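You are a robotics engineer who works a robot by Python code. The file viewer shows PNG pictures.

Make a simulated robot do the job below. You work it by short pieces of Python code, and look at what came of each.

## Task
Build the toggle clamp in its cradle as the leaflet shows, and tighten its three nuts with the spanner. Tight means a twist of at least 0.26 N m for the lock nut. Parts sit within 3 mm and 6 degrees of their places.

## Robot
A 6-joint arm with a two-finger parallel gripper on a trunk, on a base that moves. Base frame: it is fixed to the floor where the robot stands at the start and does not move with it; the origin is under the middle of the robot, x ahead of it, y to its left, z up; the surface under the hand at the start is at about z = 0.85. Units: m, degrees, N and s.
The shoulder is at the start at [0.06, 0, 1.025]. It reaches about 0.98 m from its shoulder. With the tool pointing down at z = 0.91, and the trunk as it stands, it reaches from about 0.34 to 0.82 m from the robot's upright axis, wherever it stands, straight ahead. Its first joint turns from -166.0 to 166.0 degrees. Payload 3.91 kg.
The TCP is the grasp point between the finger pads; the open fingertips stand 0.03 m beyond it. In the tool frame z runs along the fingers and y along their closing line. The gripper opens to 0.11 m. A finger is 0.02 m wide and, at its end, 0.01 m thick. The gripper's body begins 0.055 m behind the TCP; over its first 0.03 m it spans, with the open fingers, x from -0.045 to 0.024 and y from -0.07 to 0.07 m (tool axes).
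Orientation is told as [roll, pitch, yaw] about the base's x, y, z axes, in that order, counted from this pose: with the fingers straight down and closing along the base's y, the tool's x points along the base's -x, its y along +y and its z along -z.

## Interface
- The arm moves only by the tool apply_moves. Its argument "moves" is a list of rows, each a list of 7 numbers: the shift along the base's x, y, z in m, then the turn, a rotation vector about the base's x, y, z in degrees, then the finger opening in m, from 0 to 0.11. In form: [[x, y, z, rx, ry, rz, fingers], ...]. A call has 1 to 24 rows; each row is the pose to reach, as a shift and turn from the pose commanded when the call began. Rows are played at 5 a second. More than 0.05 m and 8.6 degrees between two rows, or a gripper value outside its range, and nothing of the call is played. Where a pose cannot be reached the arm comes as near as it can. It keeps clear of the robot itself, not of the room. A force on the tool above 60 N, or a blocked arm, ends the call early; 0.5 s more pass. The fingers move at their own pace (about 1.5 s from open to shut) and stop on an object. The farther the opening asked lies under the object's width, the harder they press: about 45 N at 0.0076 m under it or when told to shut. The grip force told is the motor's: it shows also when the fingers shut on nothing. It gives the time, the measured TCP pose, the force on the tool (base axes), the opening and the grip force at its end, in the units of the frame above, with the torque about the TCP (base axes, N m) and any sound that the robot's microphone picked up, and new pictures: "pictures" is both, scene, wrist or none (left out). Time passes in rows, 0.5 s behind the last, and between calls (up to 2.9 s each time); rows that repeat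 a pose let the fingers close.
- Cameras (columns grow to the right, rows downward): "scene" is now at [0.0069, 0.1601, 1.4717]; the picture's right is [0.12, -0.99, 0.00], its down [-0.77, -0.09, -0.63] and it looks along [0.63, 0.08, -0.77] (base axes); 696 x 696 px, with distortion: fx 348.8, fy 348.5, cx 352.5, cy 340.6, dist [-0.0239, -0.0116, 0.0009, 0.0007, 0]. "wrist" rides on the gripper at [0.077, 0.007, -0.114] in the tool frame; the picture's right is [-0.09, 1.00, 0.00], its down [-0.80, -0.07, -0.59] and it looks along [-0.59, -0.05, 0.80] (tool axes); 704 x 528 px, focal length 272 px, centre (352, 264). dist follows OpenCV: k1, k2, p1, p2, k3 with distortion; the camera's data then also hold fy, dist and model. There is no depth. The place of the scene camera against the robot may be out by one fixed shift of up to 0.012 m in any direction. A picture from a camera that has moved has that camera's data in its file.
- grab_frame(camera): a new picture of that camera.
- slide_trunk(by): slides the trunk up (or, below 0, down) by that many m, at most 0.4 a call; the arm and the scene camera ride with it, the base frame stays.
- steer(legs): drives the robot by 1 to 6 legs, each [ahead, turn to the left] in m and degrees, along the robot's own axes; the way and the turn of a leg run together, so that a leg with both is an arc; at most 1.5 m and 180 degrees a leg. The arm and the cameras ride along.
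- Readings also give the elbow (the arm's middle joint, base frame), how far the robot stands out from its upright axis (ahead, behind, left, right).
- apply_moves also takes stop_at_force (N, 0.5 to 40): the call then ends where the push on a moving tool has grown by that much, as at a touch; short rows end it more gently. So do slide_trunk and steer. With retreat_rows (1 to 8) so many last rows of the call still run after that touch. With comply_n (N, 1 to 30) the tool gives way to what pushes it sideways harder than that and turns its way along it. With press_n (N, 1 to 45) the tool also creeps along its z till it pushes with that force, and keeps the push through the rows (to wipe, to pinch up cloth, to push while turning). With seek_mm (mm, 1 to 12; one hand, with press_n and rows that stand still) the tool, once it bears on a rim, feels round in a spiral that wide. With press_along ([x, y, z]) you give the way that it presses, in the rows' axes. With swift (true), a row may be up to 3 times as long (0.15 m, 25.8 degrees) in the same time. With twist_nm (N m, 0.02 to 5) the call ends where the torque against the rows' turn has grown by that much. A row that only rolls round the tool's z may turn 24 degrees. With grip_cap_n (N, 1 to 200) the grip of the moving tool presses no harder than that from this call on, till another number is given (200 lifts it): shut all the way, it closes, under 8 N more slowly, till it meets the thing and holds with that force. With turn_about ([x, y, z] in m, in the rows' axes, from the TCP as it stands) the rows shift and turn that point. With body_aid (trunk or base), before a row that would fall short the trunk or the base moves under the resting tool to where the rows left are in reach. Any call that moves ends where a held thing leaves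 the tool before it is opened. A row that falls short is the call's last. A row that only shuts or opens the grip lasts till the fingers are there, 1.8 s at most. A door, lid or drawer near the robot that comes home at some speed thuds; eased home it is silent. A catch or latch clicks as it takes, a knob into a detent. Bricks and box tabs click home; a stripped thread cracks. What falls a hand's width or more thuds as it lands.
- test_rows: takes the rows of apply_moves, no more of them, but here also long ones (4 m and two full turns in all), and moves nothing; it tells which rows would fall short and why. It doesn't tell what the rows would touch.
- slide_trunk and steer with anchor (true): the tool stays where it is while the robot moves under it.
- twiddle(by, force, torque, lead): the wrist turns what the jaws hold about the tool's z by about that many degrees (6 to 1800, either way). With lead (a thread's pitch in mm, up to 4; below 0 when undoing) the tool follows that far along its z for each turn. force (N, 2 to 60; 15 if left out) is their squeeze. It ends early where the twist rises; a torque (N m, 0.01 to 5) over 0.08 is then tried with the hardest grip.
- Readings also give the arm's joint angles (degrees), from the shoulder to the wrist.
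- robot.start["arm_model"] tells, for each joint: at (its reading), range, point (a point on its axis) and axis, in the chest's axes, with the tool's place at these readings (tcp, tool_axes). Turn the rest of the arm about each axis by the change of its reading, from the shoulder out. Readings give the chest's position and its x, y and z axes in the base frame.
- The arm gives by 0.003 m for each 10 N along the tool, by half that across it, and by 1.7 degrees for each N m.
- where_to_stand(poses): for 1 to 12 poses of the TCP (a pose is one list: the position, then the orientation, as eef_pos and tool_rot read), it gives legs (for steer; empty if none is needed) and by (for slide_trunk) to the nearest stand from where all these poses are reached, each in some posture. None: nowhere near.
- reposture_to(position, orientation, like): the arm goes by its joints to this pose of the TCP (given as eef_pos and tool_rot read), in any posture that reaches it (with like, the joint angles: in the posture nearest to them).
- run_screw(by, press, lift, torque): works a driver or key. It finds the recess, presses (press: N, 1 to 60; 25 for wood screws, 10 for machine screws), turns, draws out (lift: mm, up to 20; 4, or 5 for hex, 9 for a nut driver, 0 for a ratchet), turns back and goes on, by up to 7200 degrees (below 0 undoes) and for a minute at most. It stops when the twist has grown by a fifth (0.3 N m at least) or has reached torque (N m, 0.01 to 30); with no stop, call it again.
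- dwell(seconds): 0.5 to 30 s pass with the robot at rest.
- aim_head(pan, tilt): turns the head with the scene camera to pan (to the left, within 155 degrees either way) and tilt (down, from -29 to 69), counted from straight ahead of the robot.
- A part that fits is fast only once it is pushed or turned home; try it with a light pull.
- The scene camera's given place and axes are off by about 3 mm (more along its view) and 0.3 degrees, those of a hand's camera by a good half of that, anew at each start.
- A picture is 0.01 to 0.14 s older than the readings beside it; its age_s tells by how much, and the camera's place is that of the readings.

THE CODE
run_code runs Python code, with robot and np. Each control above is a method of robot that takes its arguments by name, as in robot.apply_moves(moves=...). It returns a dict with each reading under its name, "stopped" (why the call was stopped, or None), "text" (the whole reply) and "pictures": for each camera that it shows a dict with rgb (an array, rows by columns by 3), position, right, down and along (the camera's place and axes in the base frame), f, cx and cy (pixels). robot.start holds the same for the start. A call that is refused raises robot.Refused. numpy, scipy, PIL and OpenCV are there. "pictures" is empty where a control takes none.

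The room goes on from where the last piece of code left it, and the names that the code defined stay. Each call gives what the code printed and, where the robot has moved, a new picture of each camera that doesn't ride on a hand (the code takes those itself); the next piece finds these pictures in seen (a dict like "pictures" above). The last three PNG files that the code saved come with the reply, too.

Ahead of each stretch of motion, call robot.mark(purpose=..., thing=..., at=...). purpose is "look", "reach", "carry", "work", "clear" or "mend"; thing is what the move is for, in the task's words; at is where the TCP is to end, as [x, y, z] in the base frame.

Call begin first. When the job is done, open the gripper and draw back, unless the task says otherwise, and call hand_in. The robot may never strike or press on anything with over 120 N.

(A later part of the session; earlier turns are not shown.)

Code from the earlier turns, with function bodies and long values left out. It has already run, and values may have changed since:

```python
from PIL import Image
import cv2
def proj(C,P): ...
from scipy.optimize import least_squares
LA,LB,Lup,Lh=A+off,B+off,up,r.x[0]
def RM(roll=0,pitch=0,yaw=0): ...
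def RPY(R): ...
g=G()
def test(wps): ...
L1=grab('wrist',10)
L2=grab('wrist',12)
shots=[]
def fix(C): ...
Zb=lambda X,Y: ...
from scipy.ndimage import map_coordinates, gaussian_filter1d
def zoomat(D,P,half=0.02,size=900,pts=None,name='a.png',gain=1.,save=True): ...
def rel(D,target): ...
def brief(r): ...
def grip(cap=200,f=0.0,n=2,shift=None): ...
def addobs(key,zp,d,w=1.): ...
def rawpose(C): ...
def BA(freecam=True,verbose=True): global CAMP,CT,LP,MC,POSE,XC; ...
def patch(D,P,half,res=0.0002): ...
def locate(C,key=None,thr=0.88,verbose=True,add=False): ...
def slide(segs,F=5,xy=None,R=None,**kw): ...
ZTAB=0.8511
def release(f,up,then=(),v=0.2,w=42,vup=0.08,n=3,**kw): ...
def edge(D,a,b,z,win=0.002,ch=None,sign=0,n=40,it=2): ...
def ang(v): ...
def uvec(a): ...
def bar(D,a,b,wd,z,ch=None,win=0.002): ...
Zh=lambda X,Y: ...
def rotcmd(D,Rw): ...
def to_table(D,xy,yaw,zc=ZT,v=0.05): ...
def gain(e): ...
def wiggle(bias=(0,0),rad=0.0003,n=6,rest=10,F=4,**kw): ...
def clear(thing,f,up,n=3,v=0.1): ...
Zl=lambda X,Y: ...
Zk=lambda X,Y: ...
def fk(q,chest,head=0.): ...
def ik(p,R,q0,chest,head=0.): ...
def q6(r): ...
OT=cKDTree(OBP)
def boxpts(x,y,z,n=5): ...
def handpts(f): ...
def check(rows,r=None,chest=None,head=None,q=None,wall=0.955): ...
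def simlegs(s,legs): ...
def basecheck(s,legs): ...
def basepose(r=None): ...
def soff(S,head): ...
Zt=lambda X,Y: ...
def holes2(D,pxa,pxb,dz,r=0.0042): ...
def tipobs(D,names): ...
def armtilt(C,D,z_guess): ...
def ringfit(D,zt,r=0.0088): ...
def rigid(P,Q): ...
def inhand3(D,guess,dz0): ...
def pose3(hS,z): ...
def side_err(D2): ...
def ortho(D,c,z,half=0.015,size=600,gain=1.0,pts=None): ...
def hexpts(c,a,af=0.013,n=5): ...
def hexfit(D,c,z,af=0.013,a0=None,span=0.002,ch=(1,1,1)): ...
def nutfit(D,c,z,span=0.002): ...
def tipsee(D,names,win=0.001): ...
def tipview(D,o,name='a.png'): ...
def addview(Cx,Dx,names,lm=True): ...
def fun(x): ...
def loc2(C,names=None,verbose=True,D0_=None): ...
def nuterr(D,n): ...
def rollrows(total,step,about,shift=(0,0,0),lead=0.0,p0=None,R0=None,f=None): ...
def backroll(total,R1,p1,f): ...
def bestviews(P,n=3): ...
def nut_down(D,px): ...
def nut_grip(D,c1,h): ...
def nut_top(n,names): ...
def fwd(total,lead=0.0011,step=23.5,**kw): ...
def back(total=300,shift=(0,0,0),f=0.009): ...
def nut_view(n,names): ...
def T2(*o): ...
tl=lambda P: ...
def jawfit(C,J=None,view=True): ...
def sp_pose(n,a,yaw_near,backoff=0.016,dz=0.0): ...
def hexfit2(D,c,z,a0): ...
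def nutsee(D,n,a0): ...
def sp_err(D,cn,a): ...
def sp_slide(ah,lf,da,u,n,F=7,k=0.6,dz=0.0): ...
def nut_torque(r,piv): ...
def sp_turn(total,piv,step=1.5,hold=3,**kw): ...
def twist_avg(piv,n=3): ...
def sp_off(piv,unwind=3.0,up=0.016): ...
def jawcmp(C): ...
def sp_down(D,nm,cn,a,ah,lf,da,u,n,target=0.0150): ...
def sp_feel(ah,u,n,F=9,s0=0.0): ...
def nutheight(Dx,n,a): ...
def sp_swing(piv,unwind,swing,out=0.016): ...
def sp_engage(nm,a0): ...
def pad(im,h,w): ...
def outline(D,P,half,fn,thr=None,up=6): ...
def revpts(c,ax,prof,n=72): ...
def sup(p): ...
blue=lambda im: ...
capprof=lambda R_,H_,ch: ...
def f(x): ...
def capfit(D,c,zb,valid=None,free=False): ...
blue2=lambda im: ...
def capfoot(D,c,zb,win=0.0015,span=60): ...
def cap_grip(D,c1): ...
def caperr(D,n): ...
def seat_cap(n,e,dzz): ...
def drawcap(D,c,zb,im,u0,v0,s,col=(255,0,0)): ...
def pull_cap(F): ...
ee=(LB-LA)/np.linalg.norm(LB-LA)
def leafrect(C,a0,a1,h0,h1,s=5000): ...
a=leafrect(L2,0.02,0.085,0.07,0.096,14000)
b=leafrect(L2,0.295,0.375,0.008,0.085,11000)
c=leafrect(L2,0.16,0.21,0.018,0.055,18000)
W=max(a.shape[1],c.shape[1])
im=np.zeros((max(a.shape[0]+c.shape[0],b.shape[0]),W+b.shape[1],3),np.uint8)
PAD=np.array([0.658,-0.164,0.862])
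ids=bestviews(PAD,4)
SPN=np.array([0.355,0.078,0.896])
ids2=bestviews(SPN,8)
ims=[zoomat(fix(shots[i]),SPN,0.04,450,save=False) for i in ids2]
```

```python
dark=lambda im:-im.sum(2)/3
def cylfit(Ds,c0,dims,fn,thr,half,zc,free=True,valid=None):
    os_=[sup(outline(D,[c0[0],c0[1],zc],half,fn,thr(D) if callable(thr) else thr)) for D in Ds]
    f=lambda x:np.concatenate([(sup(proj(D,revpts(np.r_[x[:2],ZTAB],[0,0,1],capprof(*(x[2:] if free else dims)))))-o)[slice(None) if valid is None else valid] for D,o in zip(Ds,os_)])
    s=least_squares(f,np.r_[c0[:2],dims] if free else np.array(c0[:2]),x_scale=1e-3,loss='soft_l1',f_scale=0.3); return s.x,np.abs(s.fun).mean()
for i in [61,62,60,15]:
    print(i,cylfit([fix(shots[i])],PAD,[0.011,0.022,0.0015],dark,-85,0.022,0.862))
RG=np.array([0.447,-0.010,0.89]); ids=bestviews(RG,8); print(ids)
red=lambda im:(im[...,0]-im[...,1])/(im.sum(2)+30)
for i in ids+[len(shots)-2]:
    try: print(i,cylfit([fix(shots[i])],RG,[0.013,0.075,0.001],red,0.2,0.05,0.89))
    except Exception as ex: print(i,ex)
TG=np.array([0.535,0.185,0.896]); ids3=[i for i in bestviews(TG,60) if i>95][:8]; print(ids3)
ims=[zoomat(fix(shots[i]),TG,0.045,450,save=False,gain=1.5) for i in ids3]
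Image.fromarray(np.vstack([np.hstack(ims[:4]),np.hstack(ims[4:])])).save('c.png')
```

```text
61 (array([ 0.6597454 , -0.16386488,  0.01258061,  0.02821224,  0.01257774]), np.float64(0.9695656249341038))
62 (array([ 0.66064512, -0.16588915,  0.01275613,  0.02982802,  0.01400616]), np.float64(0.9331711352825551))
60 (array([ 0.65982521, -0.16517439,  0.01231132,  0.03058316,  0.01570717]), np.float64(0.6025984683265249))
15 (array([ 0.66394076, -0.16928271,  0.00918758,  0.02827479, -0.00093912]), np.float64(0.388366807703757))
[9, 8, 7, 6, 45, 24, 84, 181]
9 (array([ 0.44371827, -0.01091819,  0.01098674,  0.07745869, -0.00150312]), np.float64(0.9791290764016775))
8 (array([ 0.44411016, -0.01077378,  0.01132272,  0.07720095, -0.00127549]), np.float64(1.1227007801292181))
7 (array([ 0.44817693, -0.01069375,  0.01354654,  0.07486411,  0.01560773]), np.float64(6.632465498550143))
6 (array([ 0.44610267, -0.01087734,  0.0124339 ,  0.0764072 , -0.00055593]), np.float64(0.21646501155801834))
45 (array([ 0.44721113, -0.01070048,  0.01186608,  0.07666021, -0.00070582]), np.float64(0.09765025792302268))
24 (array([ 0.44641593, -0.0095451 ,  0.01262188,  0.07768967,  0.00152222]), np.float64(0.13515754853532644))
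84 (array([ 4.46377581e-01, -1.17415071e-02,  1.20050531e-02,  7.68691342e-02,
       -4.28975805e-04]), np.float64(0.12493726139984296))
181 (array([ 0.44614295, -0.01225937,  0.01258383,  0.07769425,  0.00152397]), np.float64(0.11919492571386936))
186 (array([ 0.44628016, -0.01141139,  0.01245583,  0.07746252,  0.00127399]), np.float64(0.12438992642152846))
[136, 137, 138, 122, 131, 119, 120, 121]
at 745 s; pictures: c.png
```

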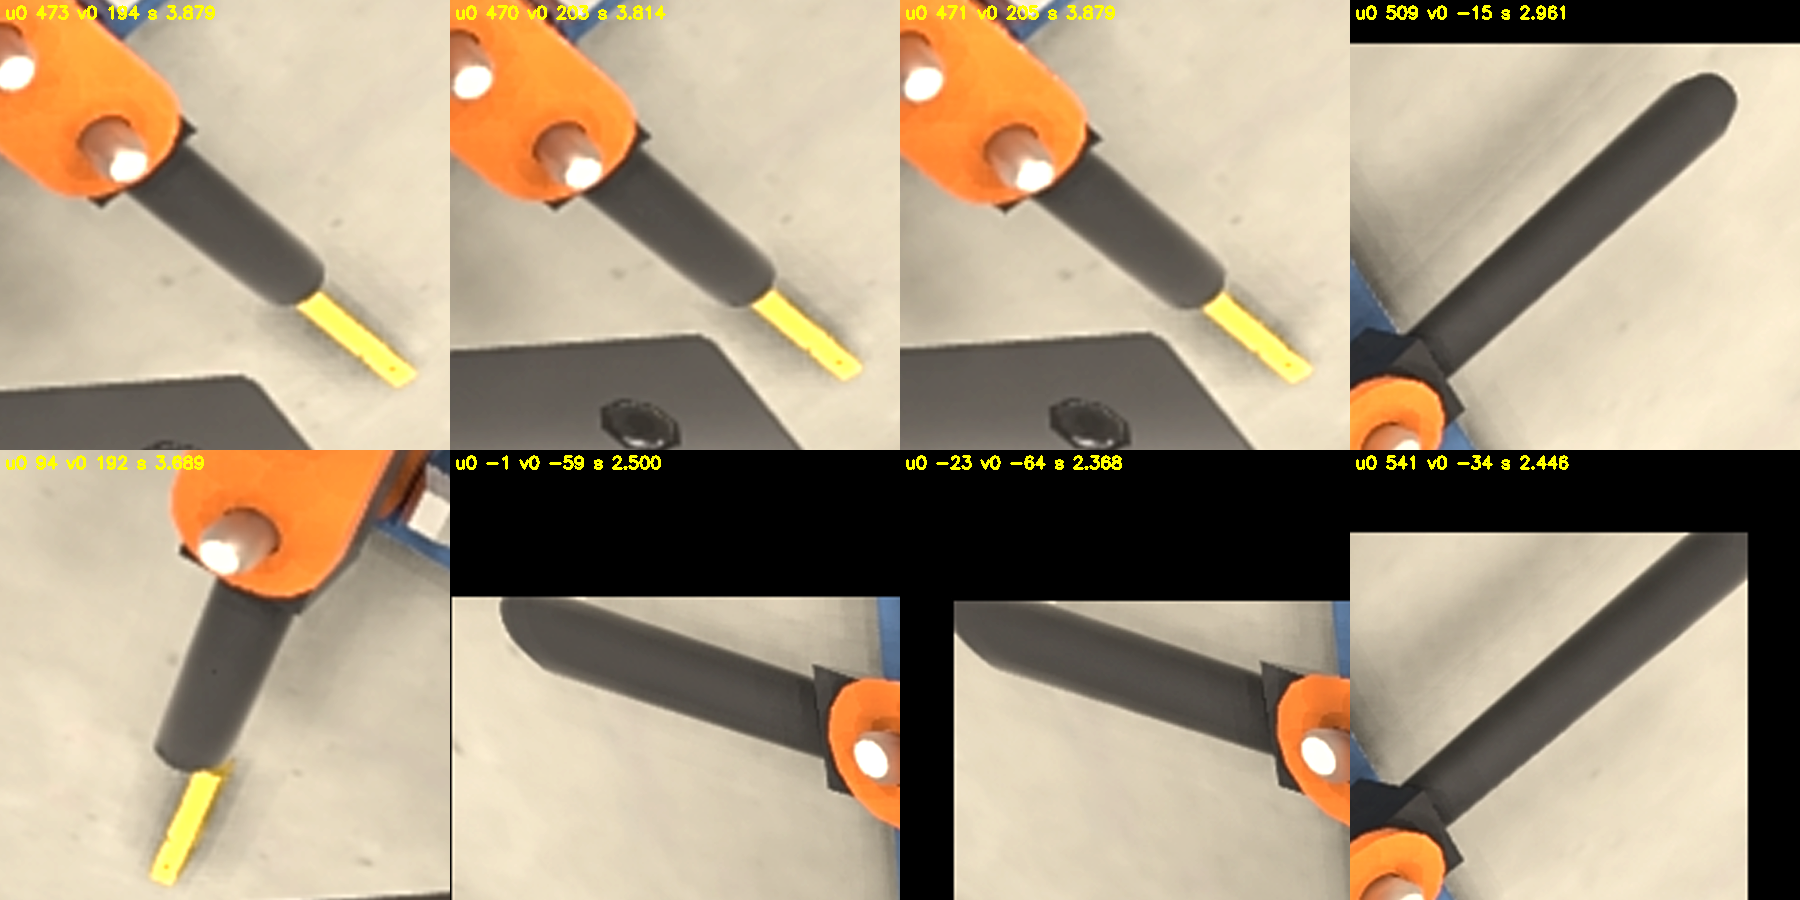

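```python
from scipy.spatial import ConvexHull
def hullsd(uv,Q):
    eq=ConvexHull(uv).equations; return (Q@eq[:,:2].T+eq[:,2]).max(1)
def siledges(D,P3,keep=None,win=3.,step=1.0,minq=4.):
    """edge points found near the outline of the convex point set P3; keep(X3,uv) masks"""
    uv=proj(D,P3); H=ConvexHull(uv); V=H.vertices; Q=[];N=[];X=[]; carry=0
    for a,b in zip(V,np.roll(V,-1)):
        d=uv[b]-uv[a]; L=np.linalg.norm(d); n=np.array([d[1],-d[0]])/L; s=np.arange(carry,L,step); carry=(carry-L)%step
        for t in s/L: Q.append(uv[a]+t*d); N.append(n); X.append(P3[a]+t*(P3[b]-P3[a]))
    Q,N,X=map(np.array,(Q,N,X)); h,w=D['rgb'].shape[:2]
    m=(Q[:,0]>win+1)&(Q[:,0]<w-win-2)&(Q[:,1]>win+1)&(Q[:,1]<h-win-2)
    if keep is not None: m&=keep(X,Q)
    Q,N=Q[m],N[m]
    if not len(Q): return Q
    dr=np.arange(-win,win+1e-6,0.1); S=Q[:,None]+dr[None,:,None]*N[:,None]
    I=np.stack([map_coordinates(D['rgb'][...,k].astype(float),[S[...,1].ravel(),S[...,0].ravel()],order=3).reshape(len(Q),-1) for k in range(3)],2)
    G=np.linalg.norm(gaussian_filter1d(I,4,axis=1,order=1,mode='nearest'),axis=2)*10; j=G.argmax(1)
    ok=(j>2)&(j<len(dr)-3)&(G.max(1)>minq)
    return (Q+dr[j][:,None]*N)[ok]
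def silfit(Ds,model,x0,keep=None,wins=(4,2,1.5),prior=None,xs=1e-3,name=None,zoomP=None,half=0.04):
    x=np.array(x0,float)
    for w in wins:
        E=[siledges(D,model(x),keep,w) for D in Ds]
        def f(y):
            P=model(y); r=np.concatenate([hullsd(proj(D,P),e) for D,e in zip(Ds,E) if len(e)])
            return r if prior is None else np.r_[r,prior(y)]
        s=least_squares(f,x,x_scale=xs,loss='cauchy',f_scale=0.35); x=s.x
    res=[np.median(np.abs(hullsd(proj(D,model(x)),e))) if len(e) else np.nan for D,e in zip(Ds,E)]
    if name:
        ims=[]
        for D,e in zip(Ds,E):
            P=model(x); c=P.mean(0) if zoomP is None else zoomP; size=900 if len(Ds)==1 else 450
            im=zoomat(D,c,half,size,save=False,gain=1.4); u,v=proj(D,c)[0]; d=(c-D['position'])@D['along']; h=max(int(half*D['f']/d),8); o=np.array([int(u-h),int(v-h)]); sc=size/(2*h)
            uv=proj(D,P); uv=uv[ConvexHull(uv).vertices]; cv2.polylines(im,[np.round((uv-o)*sc*16).astype(np.int32)],True,(0,255,0),1,cv2.LINE_AA,4)
            for q in e: cv2.circle(im,tuple(np.round((q-o)*sc).astype(int).tolist()),1,(255,255,0),-1)
            ims.append(im)
        while len(ims)>4 and len(ims)%4: ims.append(ims[0]*0)
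        Image.fromarray(np.vstack([np.hstack(ims[i:i+4]) for i in range(0,len(ims),4)])).save(name)
    return x,np.round(res,2),[len(e) for e in E]
def axdir(yaw,el): return np.array([np.cos(np.radians(yaw))*np.cos(np.radians(el)),np.sin(np.radians(yaw))*np.cos(np.radians(el)),np.sin(np.radians(el))])
# tang: x = tip xyz, yaw(deg/1000), r, chamfer len, chamfer depth
tangm=lambda x:revpts(x[:3],-axdir(x[3]*1000,0),[(x[4]-x[6],0),(x[4],x[5]),(x[4],0.058)])
Ds=[loc2(shots[i],verbose=False) for i in [136,122,131,119,138,121]]
print(silfit(Ds,tangm,[0.563,0.184,0.896,-0.001,0.007,0.003,0.002],keep=lambda X,Q:X[:,0]>0.512,name='a.png',half=0.045))
spm=lambda x:revpts(x[:3],axdir(x[3]*1000,0),[(x[4]-x[6],0),(x[4],x[5]),(x[4],0.026)])
Ds2=[loc2(shots[i],['A','B','C'],verbose=False) for i in [141,166,167,164,186,187]]
print(silfit(Ds2,spm,[0.340,0.078,0.896,-0.001,0.005,0.002,0.001],keep=lambda X,Q:X[:,0]<0.362,name='b.png',half=0.025))
padm=lambda x:revpts(np.r_[x[:2],ZTAB],[0,0,1],capprof(*x[2:]))
for i in [61,60]: print(silfit([fix(shots[i])],padm,[0.658,-0.164,0.0115,0.022,0.0015],name='c.png',half=0.025))
```

```text
(array([ 5.58971369e-01,  1.84491459e-01,  8.96080898e-01, -7.58507718e-04,
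        6.65536068e-03,  3.02273745e-03,  1.51943685e-03]), array([0.3, 0.1, 0.3, 0.1, 0.4, 0.1]), [116, 249, 118, 222, 115, 258])
(array([ 3.40515407e-01,  8.05633861e-02,  8.97890648e-01, -3.08547627e-04,
        5.40687152e-03,  3.51411241e-04,  2.06729789e-03]), array([0.69, 0.11, 0.28, 0.52, 0.24, 0.09]), [79, 127, 131, 142, 71, 70])
(array([ 6.58143668e-01, -1.63143410e-01,  1.09028559e-02,  1.98259387e-02,
        3.73859611e-05]), array([0.09]), [186])
(array([ 6.58482234e-01, -1.64486510e-01,  1.09293153e-02,  1.97161793e-02,
        3.58584722e-07]), array([0.09]), [142])
at 745 s; pictures: a.png, b.png, c.png
```

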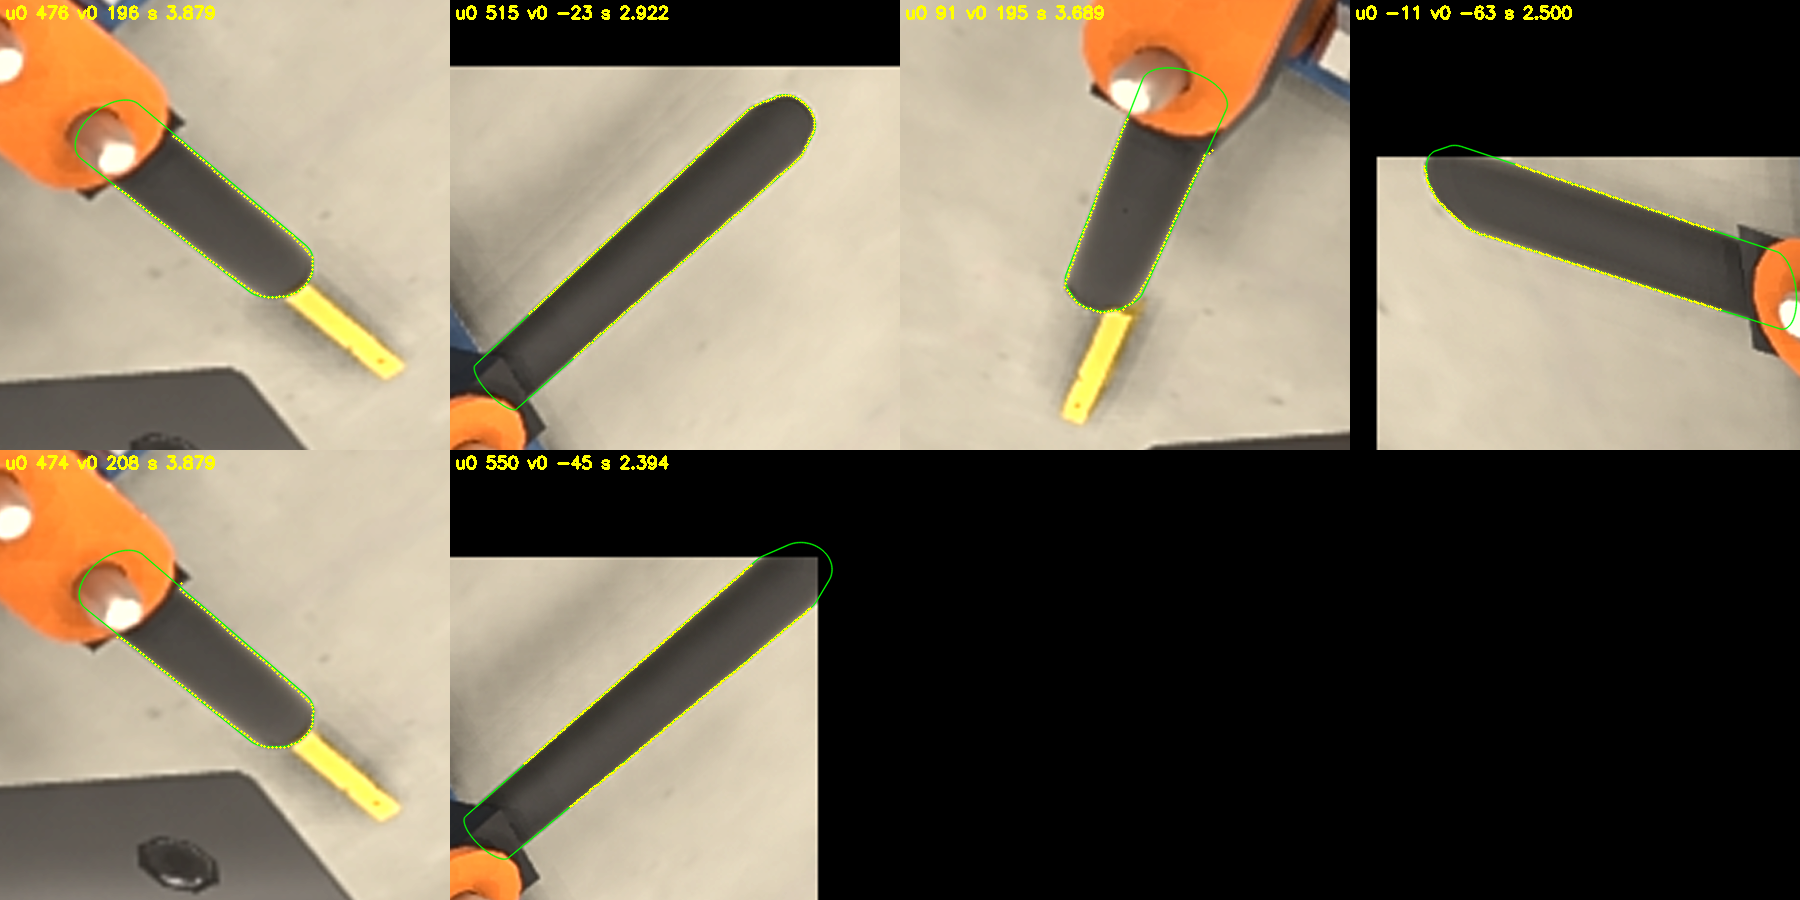

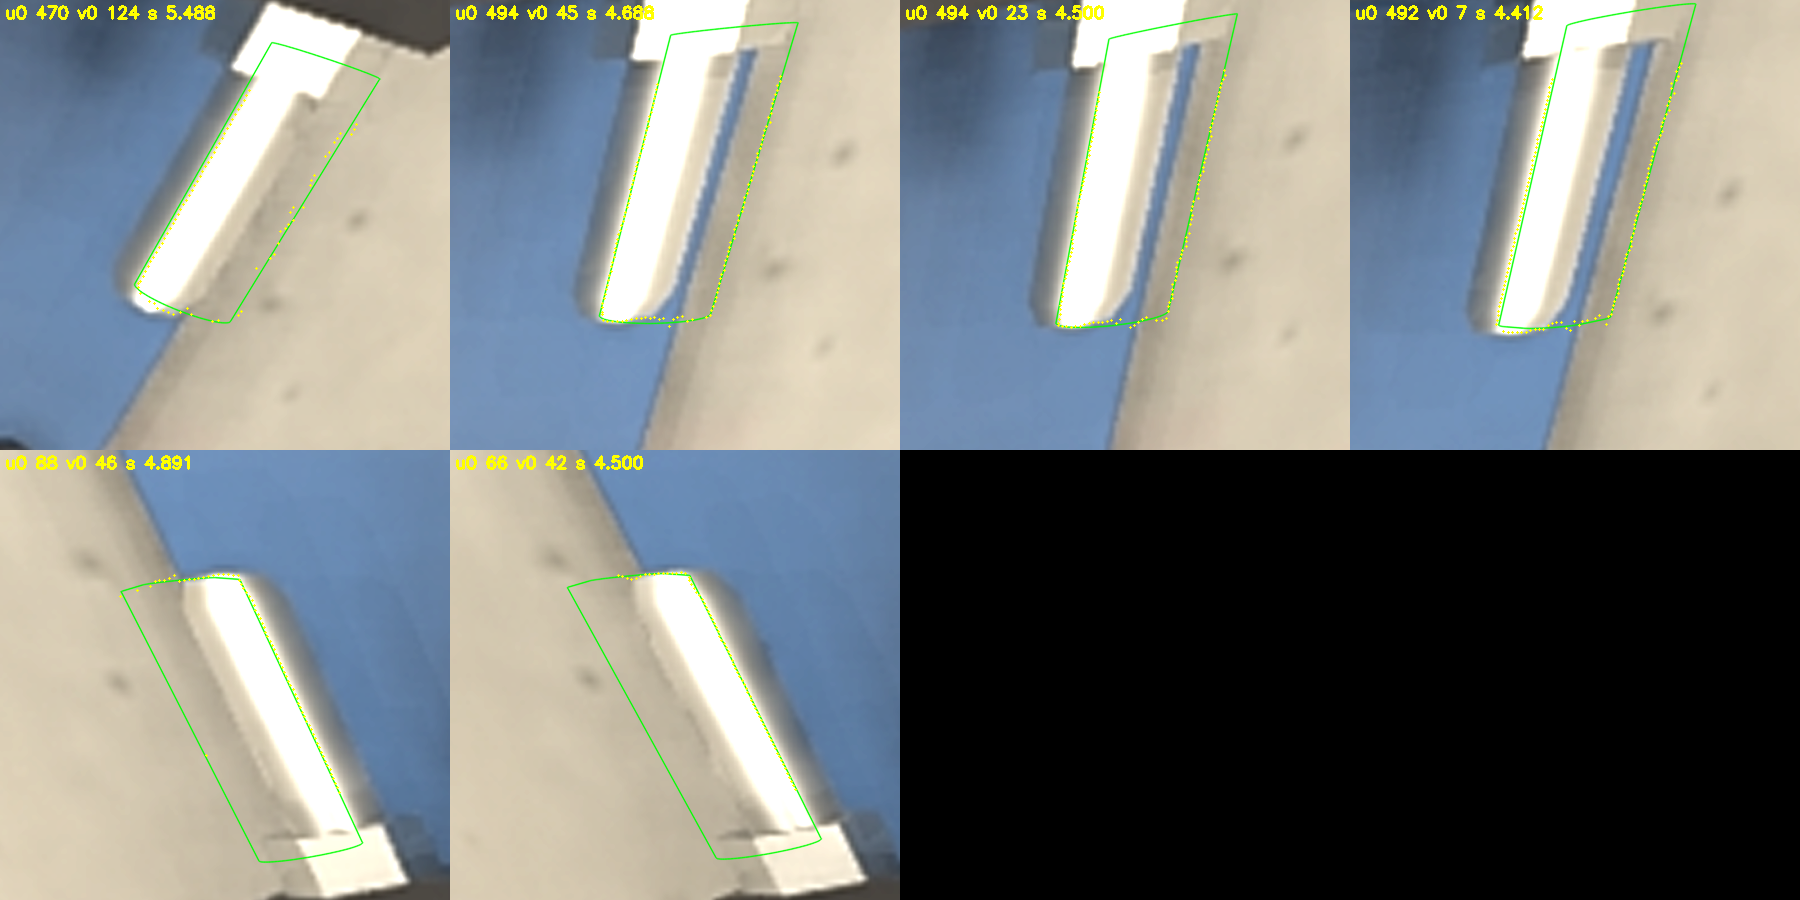

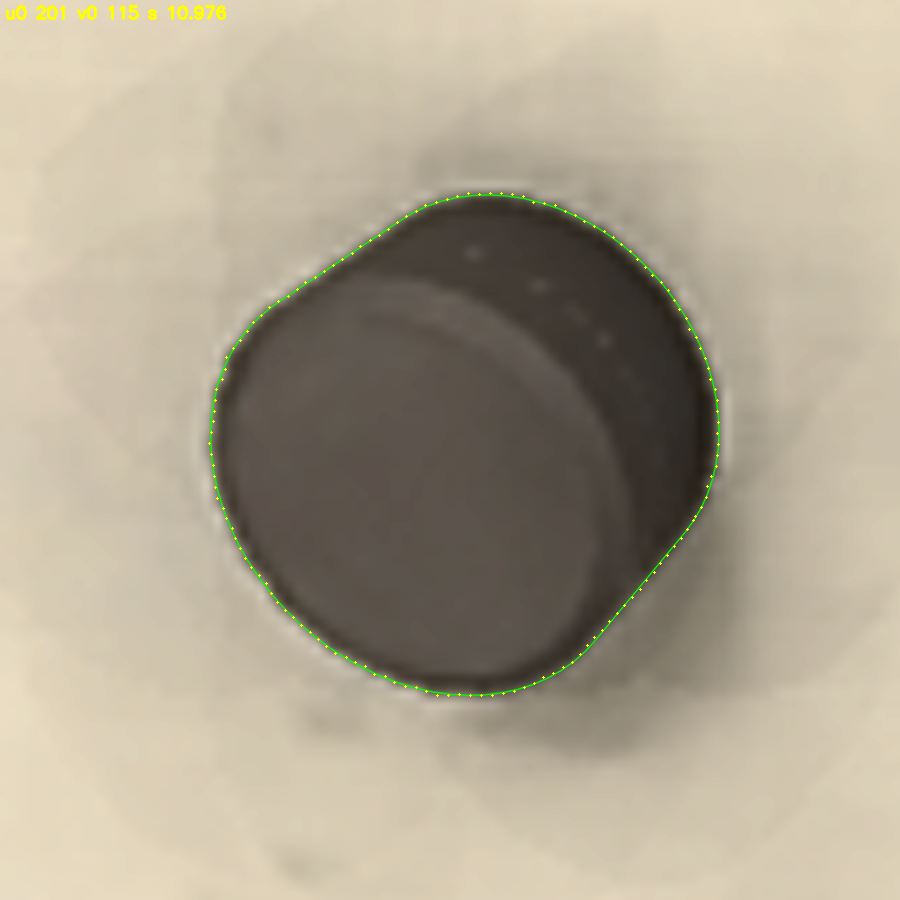

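```python
TANG=np.array([0.55897,0.18449,0.89608]); TYAW=-0.76
def blued(D):
    E=dict(D); im=D['rgb'].astype(float); b=np.clip((im[...,2]-im[...,0])/(im.sum(2)+30)*600+60,40,255); E['rgb']=np.repeat(b[...,None],3,2).astype(np.uint8); return E
pri=lambda y:[(y[2]-0.896)/0.0003*3,(y[5]-0.002)/0.0005,(y[6]-0.001)/0.0003]
o=silfit([blued(D) for D in Ds2],spm,[0.340,0.0815,0.896,-0.001,0.004,0.002,0.001],keep=lambda X,Q:X[:,0]<0.362,wins=(4,2.5,1.5),prior=pri,name='b.png',half=0.025); print(o)
_=silfit(Ds2,spm,o[0],keep=lambda X,Q:X[:,0]<0.362,wins=(0.6,),prior=lambda y:(y-o[0])*1e7,name='a.png',half=0.025)
```

```text
(array([ 3.40153876e-01,  8.17995426e-02,  8.94321777e-01, -6.41541156e-04,
        5.49403804e-03,  8.29515881e-04,  2.45843914e-03]), array([0.86, 0.19, 0.21, 0.11, 0.19, 0.12]), [58, 128, 133, 141, 69, 73])
at 745 s; pictures: b.png, a.png
```

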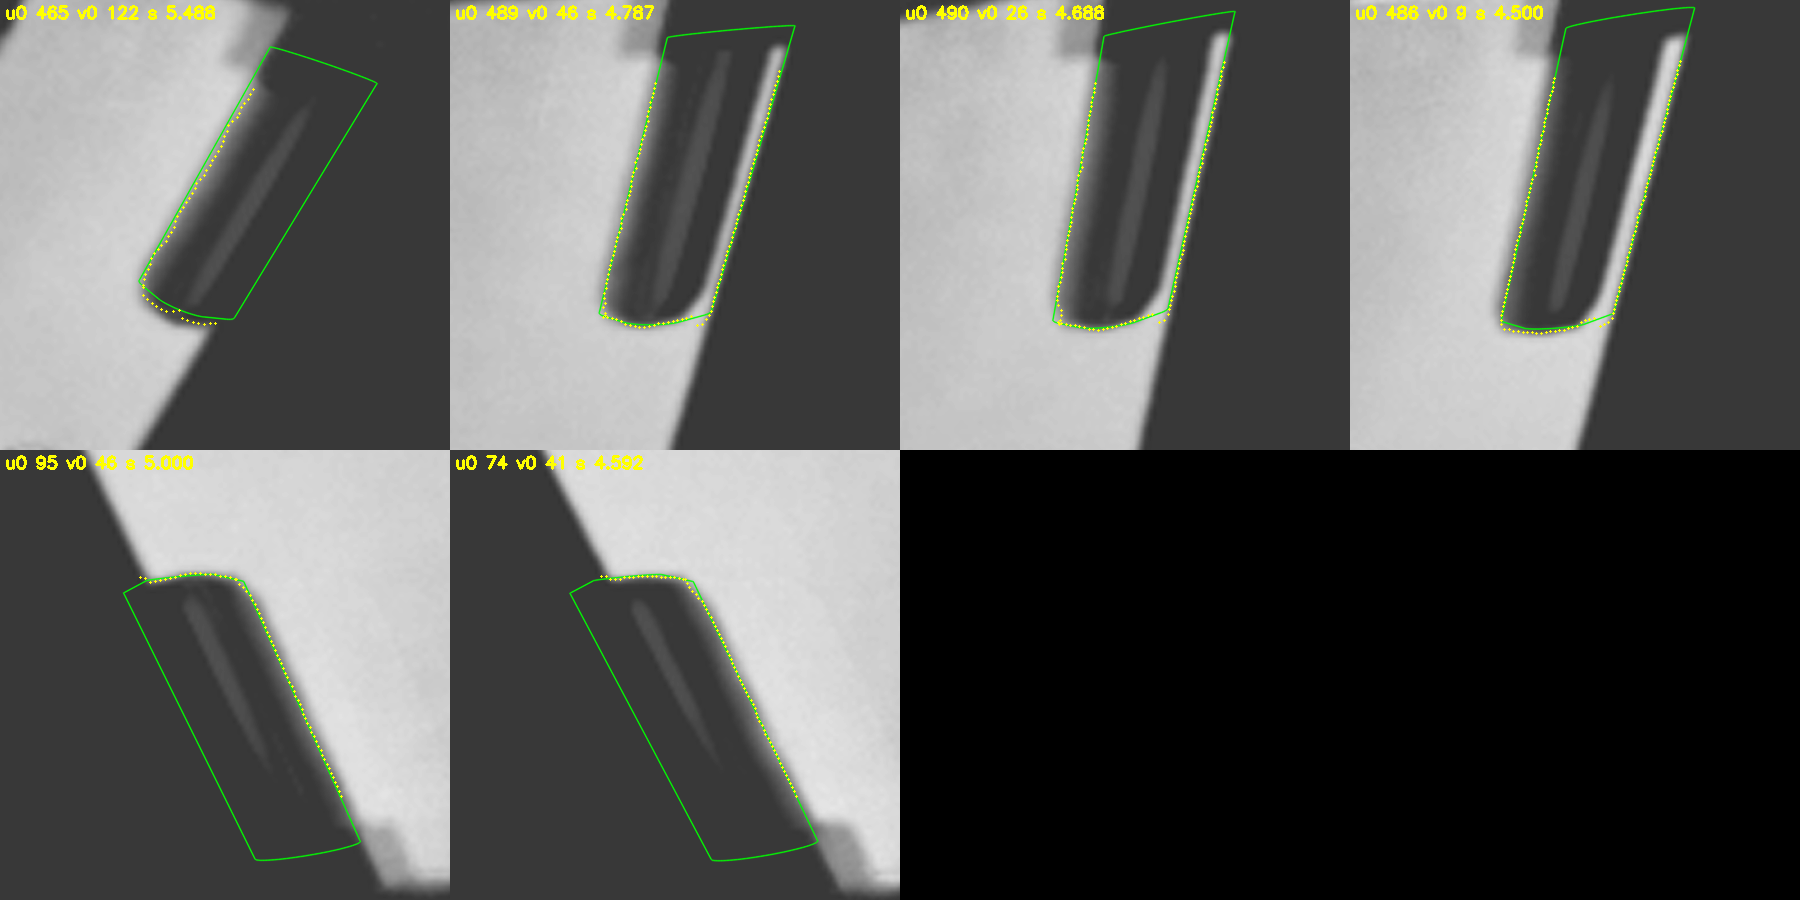

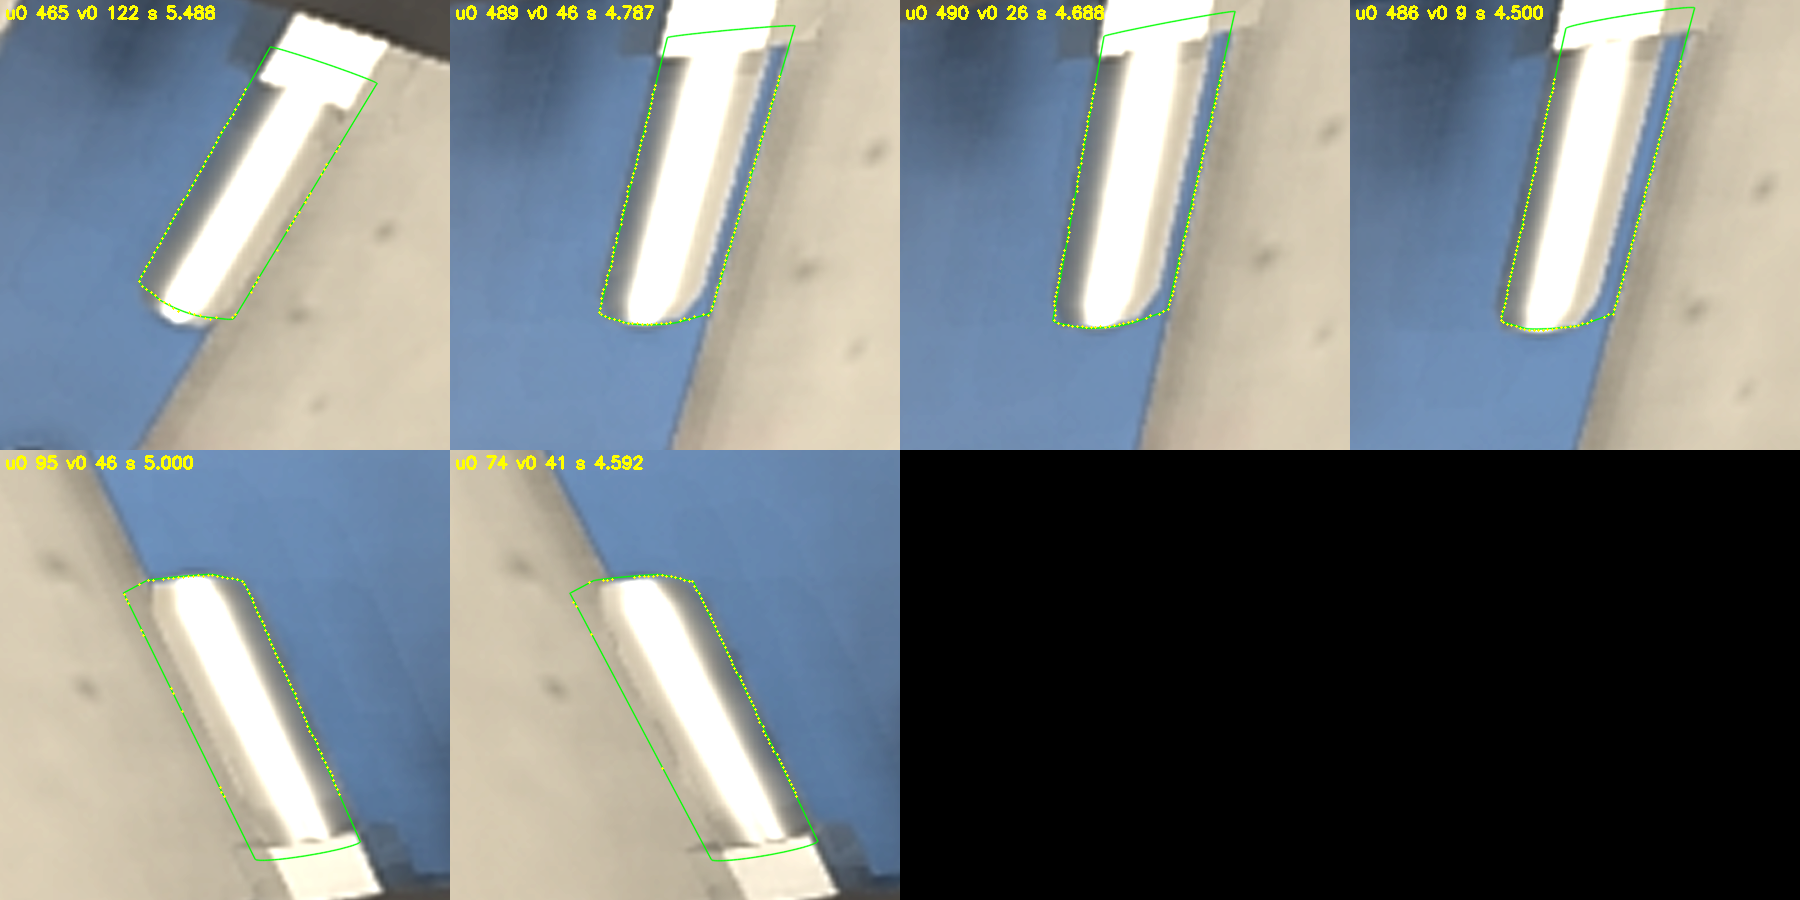

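```python
pri=lambda y:[(y[2]-0.896)/0.00002,(y[5]-0.002)/0.0002,(y[6]-0.001)/0.0002]
o=silfit([blued(D) for D in Ds2[1:]],spm,[0.340,0.0843,0.896,-0.0007,0.0043,0.002,0.001],keep=lambda X,Q:X[:,0]<0.362,wins=(1.6,1.4,1.2),prior=pri); print(o)
_=silfit(Ds2[1:5],spm,o[0],keep=lambda X,Q:X[:,0]<0.362,wins=(0.6,),prior=lambda y:(y-o[0])*1e7,name='a.png',half=0.02)
# the clamp arm's edges and top, from the last picture
D=Ds2[4]; 
for xx in [0.3715,0.3955]:
    a,b=edge(D,[xx,0.075],[xx,0.16],0.904,win=0.002); print(a,b,ang(b-a))
Image.fromarray(ortho(Ds2[4],[0.37,0.09],0.896,0.05,800,gain=1.2)).save('b.png')
```

```text
(array([ 3.40216374e-01,  8.22509761e-02,  8.93630637e-01, -9.51631066e-05,
        4.95228855e-03,  2.61446220e-03,  1.37182113e-03]), array([0.11, 0.2 , 0.59, 0.26, 0.24]), [121, 127, 136, 68, 73])
[0.37050105 0.07499814] [0.36884797 0.16001521] 91.11391834478488
[0.39368857 0.07500034] [0.39471598 0.15999981] 89.30748826899645
at 745 s; pictures: a.png, b.png
```

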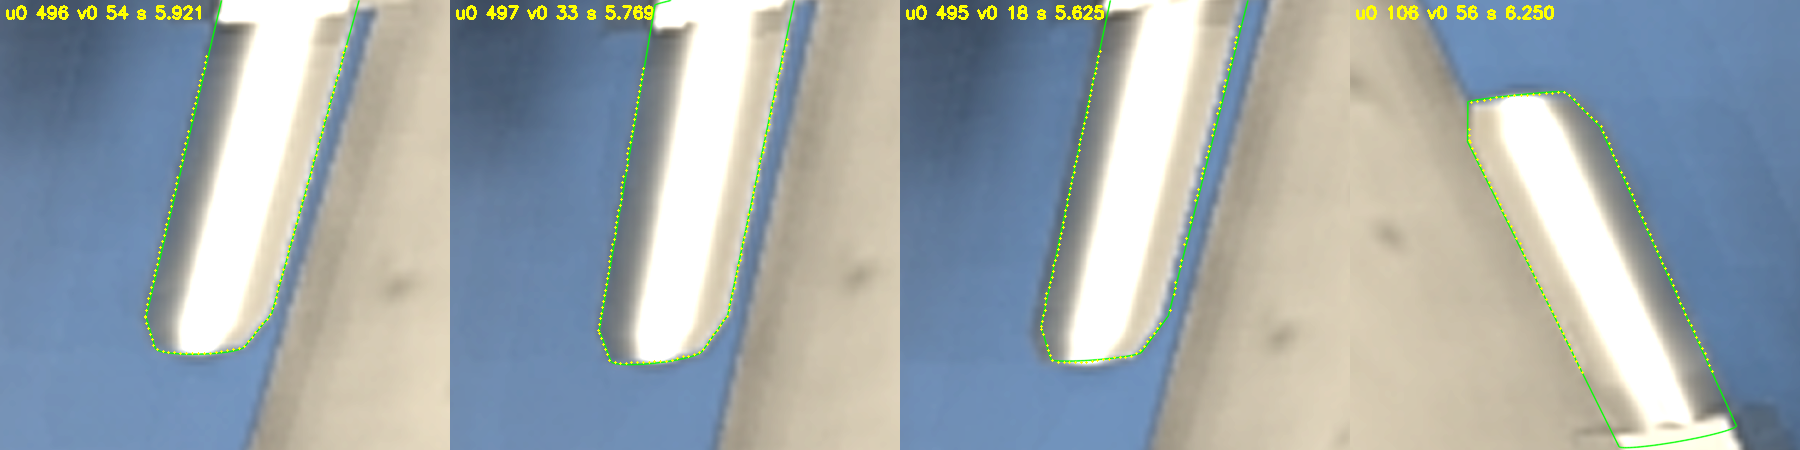

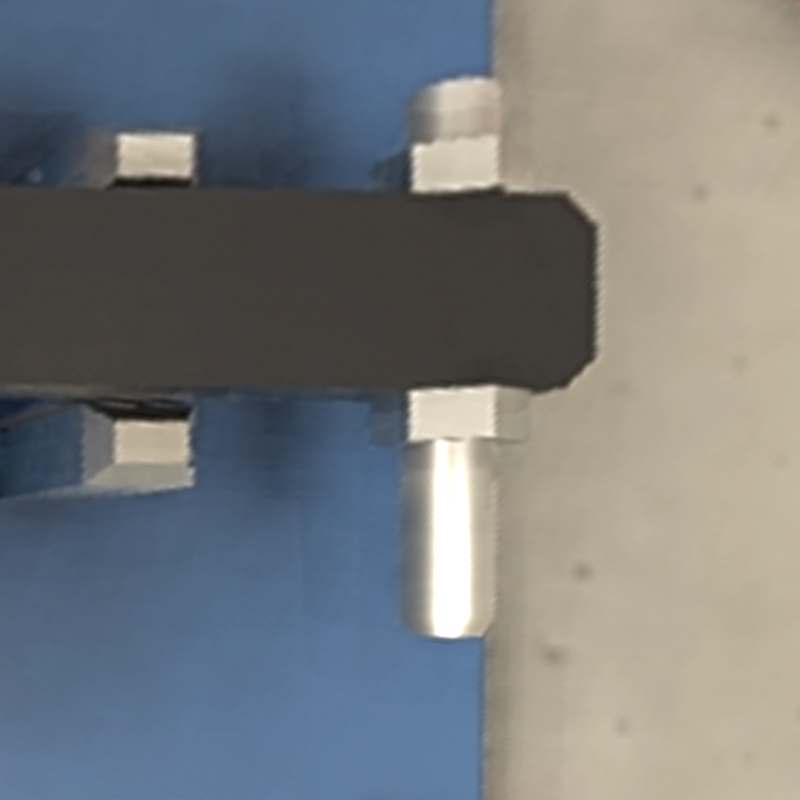

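```python
def RTilt(th,a,b,s):
    a=np.array(a,float); b=np.array(b,float); b=b-a*(a@b); b/=np.linalg.norm(b); c,sn=np.cos(np.radians(th)),np.sin(np.radians(th))
    z=c*a+sn*b; x=s*(-sn*a+c*b); return np.c_[x,np.cross(z,x),z]
DN=np.array([0,0,-1.]); PADXY=np.array([0.6583,-0.164]); SPIN=np.array([0.3402,0.0835,0.8955]); SYAW=-0.7
ch0=np.array(g.last['chest position']); hd=-0.6; q0=q6(g.last)
def tryik(nm,p,R,q,ch):
    q,e=ik(p,R,q,ch,hd); _,_,J=fk(q,ch,hd); print(nm,'q',q.round(0),'err %.1f'%e,'elbow',J[2].round(2),'wrist',J[4].round(3)); return q
for beta in [-80,-95,-110]:
    R1=RTilt(50,DN,axdir(beta,0),1); p1=np.r_[PADXY,ZTAB+0.017]-0.018*R1[:,2]; print(RPY(R1).round(0))
    q1=tryik('pad grasp %d'%beta,p1,R1,np.array([20,30,80,-40,70,-90.]),ch0)
for back in [0.15,0.18,0.21]:
    ch=ch0-[back,0,0]; a=axdir(SYAW,0); R2=RTilt(50,a,DN,1); p2=SPIN-a*0.03-0.018*R2[:,2]
    q2=tryik('pad place %.2f'%back,p2,R2,np.array([10,-20,135,0,30,0.]),ch)
    for th in [55,60]:
        R3=RTilt(th,DN,axdir(-8,0),-1); p3=np.r_[0.4463,-0.0112,ZTAB+0.062]-0.012*R3[:,2]
        q3=tryik('  grip grasp %d'%th,p3,R3,q2,ch)
for fw in [0,0.03,0.06]:
  for th in [55,60]:
    a=-axdir(TYAW,0); R4=RTilt(th,a,DN,-1); p4=TANG-a*0.072-0.012*R4[:,2]
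    q4=tryik('grip place %d fw %.2f'%(th,fw),p4,R4,np.array([0,50,60,0,100,0.]),ch0+[fw,0,0])
    q4=tryik('      home',p4+a*0.07,R4,q4,ch0+[fw,0,0])
```

```text
[  0.  50. 100.]
pad grasp -80 q [ 13.  47.  87. -70.  48. -63.] err 0.0 elbow [0.34 0.07 1.24] wrist [0.629 0.004 1.011]
[-0. 50. 85.]
pad grasp -95 q [ 12.  52.  76. -60.  62. -63.] err 0.0 elbow [0.36 0.08 1.21] wrist [0.673 0.006 1.011]
[ 0. 50. 70.]
pad grasp -110 q [ 12.  59.  62. -52.  76. -62.] err 0.0 elbow [0.39 0.07 1.17] wrist [ 0.717 -0.003  1.011]
pad place 0.15 q [ 12.   8. 146. -30. -15.  20.] err 0.0 elbow [-0.02  0.13  1.38] wrist [0.167 0.086 1.066]
  grip grasp 55 q [ 19.  24. 127. -21. -27.  12.] err 0.0 elbow [0.07 0.08 1.34] wrist [0.27  0.014 1.038]
  grip grasp 60 q [ 19.  25. 129. -18. -35.   9.] err 0.0 elbow [0.08 0.08 1.34] wrist [0.26  0.015 1.022]
pad place 0.18 q [ 11.  11. 141. -30. -14.  21.] err 0.0 elbow [-0.03  0.13  1.38] wrist [0.167 0.086 1.066]
  grip grasp 55 q [ 17.  26. 122. -20. -24.  13.] err 0.0 elbow [0.06 0.08 1.33] wrist [0.27  0.014 1.038]
  grip grasp 60 q [ 18.  28. 124. -17. -32.   9.] err 0.0 elbow [0.06 0.08 1.33] wrist [0.26  0.015 1.022]
pad place 0.21 q [ 10.  14. 137. -32. -12.  24.] err 0.0 elbow [-0.04  0.12  1.37] wrist [0.167 0.086 1.066]
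  grip grasp 55 q [ 16.  29. 117. -20. -22.  14.] err 0.0 elbow [0.04 0.08 1.32] wrist [0.27  0.014 1.038]
  grip grasp 60 q [ 17.  30. 119. -16. -30.  10.] err 0.0 elbow [0.05 0.08 1.32] wrist [0.26  0.015 1.022]
grip place 55 fw 0.00 q [ -3.  59.  51.   2. 105.   3.] err 0.0 elbow [0.4  0.17 1.17] wrist [0.755 0.182 1.074]
      home q [-4. 47. 75.  2. 93.  3.] err 0.0 elbow [0.35 0.17 1.24] wrist [0.685 0.183 1.074]
grip place 60 fw 0.00 q [-3. 55. 57.  2. 98.  3.] err 0.0 elbow [0.38 0.17 1.19] wrist [0.739 0.182 1.084]
      home q [-4. 44. 79.  2. 87.  3.] err 0.0 elbow [0.34 0.17 1.25] wrist [0.669 0.183 1.084]
grip place 55 fw 0.03 q [-3. 53. 63.  2. 99.  3.] err 0.0 elbow [0.41 0.17 1.2 ] wrist [0.755 0.182 1.074]
      home q [-4. 43. 83.  2. 89.  3.] err 0.0 elbow [0.36 0.17 1.26] wrist [0.685 0.183 1.074]
grip place 60 fw 0.03 q [-3. 50. 68.  2. 93.  3.] err 0.0 elbow [0.39 0.17 1.22] wrist [0.739 0.182 1.084]
      home q [-4. 40. 86.  2. 83.  3.] err 0.0 elbow [0.35 0.17 1.27] wrist [0.669 0.183 1.084]
grip place 55 fw 0.06 q [-3. 48. 72.  2. 94.  3.] err 0.0 elbow [0.42 0.17 1.23] wrist [0.755 0.182 1.074]
      home q [-4. 39. 90.  2. 86.  3.] err 0.0 elbow [0.38 0.17 1.28] wrist [0.685 0.183 1.074]
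grip place 60 fw 0.06 q [-4. 45. 76.  2. 88.  3.] err 0.0 elbow [0.41 0.17 1.25] wrist [0.739 0.182 1.084]
      home q [-4. 36. 93.  2. 80.  3.] err 0.0 elbow [0.36 0.16 1.29] wrist [0.669 0.183 1.084]
at 745 s; pictures: none, as the robot has not moved
```

```python
a=axdir(SYAW,0)
for dn in [0.18,0.22,0.26]:
    ch=ch0-[0,0,dn]; print('down',dn)
    for beta in [-90,-105]:
        R1=RTilt(52,DN,axdir(beta,0),1); p1=np.r_[PADXY,ZTAB+0.017]-0.018*R1[:,2]
        q1=tryik(' pad grasp %d'%beta,p1,R1,np.array([20,30,80,-40,70,-70.]),ch)
    R2=RTilt(52,a,DN,1); p2=SPIN-a*0.03-0.018*R2[:,2]
    q2=tryik(' pad place',p2,R2,np.array([10,-40,135,20,30,-20.]),ch)
    q2=tryik(' pad home',p2+a*0.03,R2,q2,ch)
    R3=RTilt(57,DN,axdir(-15,0),-1); p3=np.r_[0.4463,-0.0112,ZTAB+0.062]-0.012*R3[:,2]
    q3=tryik(' grip grasp',p3,R3,q2,ch)
print(robot.where_to_stand(poses=[[*map(float,p),*map(float,RPY(R))] for p,R in [(p2,R2)]])['text'])
print(robot.where_to_stand(poses=[[*map(float,p),*map(float,RPY(R))] for p,R in [(p1,R1),(p2,R2),(p3,R3)]])['text'])
test([([0.45,0.1,1.2],RM(0,-20,0),None),(p2+[0,0,0.22],R2,None)])
test([([0.45,0.1,1.2],RM(0,-20,0),None),(p2+[0,0,0.26],R2,None)])
```

```text
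down 0.18
 pad grasp -90 q [ 12.  39.  72. -56.  68. -80.] err 0.0 elbow [0.31 0.09 1.1 ] wrist [0.658 0.012 1.005]
 pad grasp -105 q [ 12.  47.  58. -52.  84. -77.] err 0.0 elbow [0.34 0.08 1.06] wrist [0.704 0.006 1.005]
 pad place q [ 24. -37. 146.  24.  38. -38.] err 0.0 elbow [-0.16  0.24  1.15] wrist [0.173 0.086 1.071]
 pad home q [ 20. -32. 143.  22.  34. -35.] err 0.0 elbow [-0.13  0.21  1.17] wrist [0.203 0.085 1.071]
 grip grasp q [  25.  -15.  139.   95.    9. -101.] err 0.0 elbow [-0.02  0.18  1.21] wrist [0.271 0.036 1.031]
down 0.22
 pad grasp -90 q [ 12.  37.  68. -55.  71. -85.] err 0.0 elbow [0.3  0.09 1.07] wrist [0.658 0.012 1.005]
 pad grasp -105 q [ 12.  46.  53. -52.  87. -81.] err 0.0 elbow [0.34 0.08 1.02] wrist [0.704 0.006 1.005]
 pad place q [ 24. -38. 140.  21.  45. -34.] err 0.0 elbow [-0.16  0.24  1.11] wrist [0.173 0.086 1.071]
 pad home q [ 20. -33. 138.  19.  41. -31.] err 0.0 elbow [-0.14  0.22  1.13] wrist [0.203 0.085 1.071]
 grip grasp q [ 25. -18. 134.  54.  11. -59.] err 0.0 elbow [-0.04  0.19  1.16] wrist [0.271 0.036 1.031]
down 0.26
 pad grasp -90 q [ 12.  36.  63. -53.  74. -90.] err 0.0 elbow [0.3  0.09 1.03] wrist [0.658 0.012 1.005]
 pad grasp -105 q [ 12.  46.  47. -52.  91. -86.] err 0.0 elbow [0.34 0.08 0.98] wrist [0.704 0.006 1.005]
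 pad place q [ 24. -38. 134.  19.  51. -32.] err 0.0 elbow [-0.16  0.24  1.07] wrist [0.173 0.086 1.071]
 pad home q [ 20. -34. 132.  17.  47. -28.] err 0.0 elbow [-0.14  0.22  1.09] wrist [0.203 0.085 1.071]
 grip grasp q [ 25. -20. 129.  34.  16. -38.] err 0.0 elbow [-0.05  0.19  1.12] wrist [0.271 0.036 1.031]
legs: [[-0.15, 0.0]]
by: 0.0
legs: [[0.0, 18.4], [0.2372, 0.0], [0.0, -18.4]]
by: -0.2
would fall short: row 2 (row 2: the arm would meet the robot's body; short by 0.114 m and 12.0 degrees; the last pose is in reach with the trunk moved by -0.4 m; with body_aid the robot looks for a place from which the rows are in reach)
would fall short: row 2 (row 2: the arm would meet the robot's body; short by 0.05 m and 6.0 degrees; the last pose is in reach with the trunk moved by -0.35 m; with body_aid the robot looks for a place from which the rows are in reach)
at 745 s; pictures: scene
```

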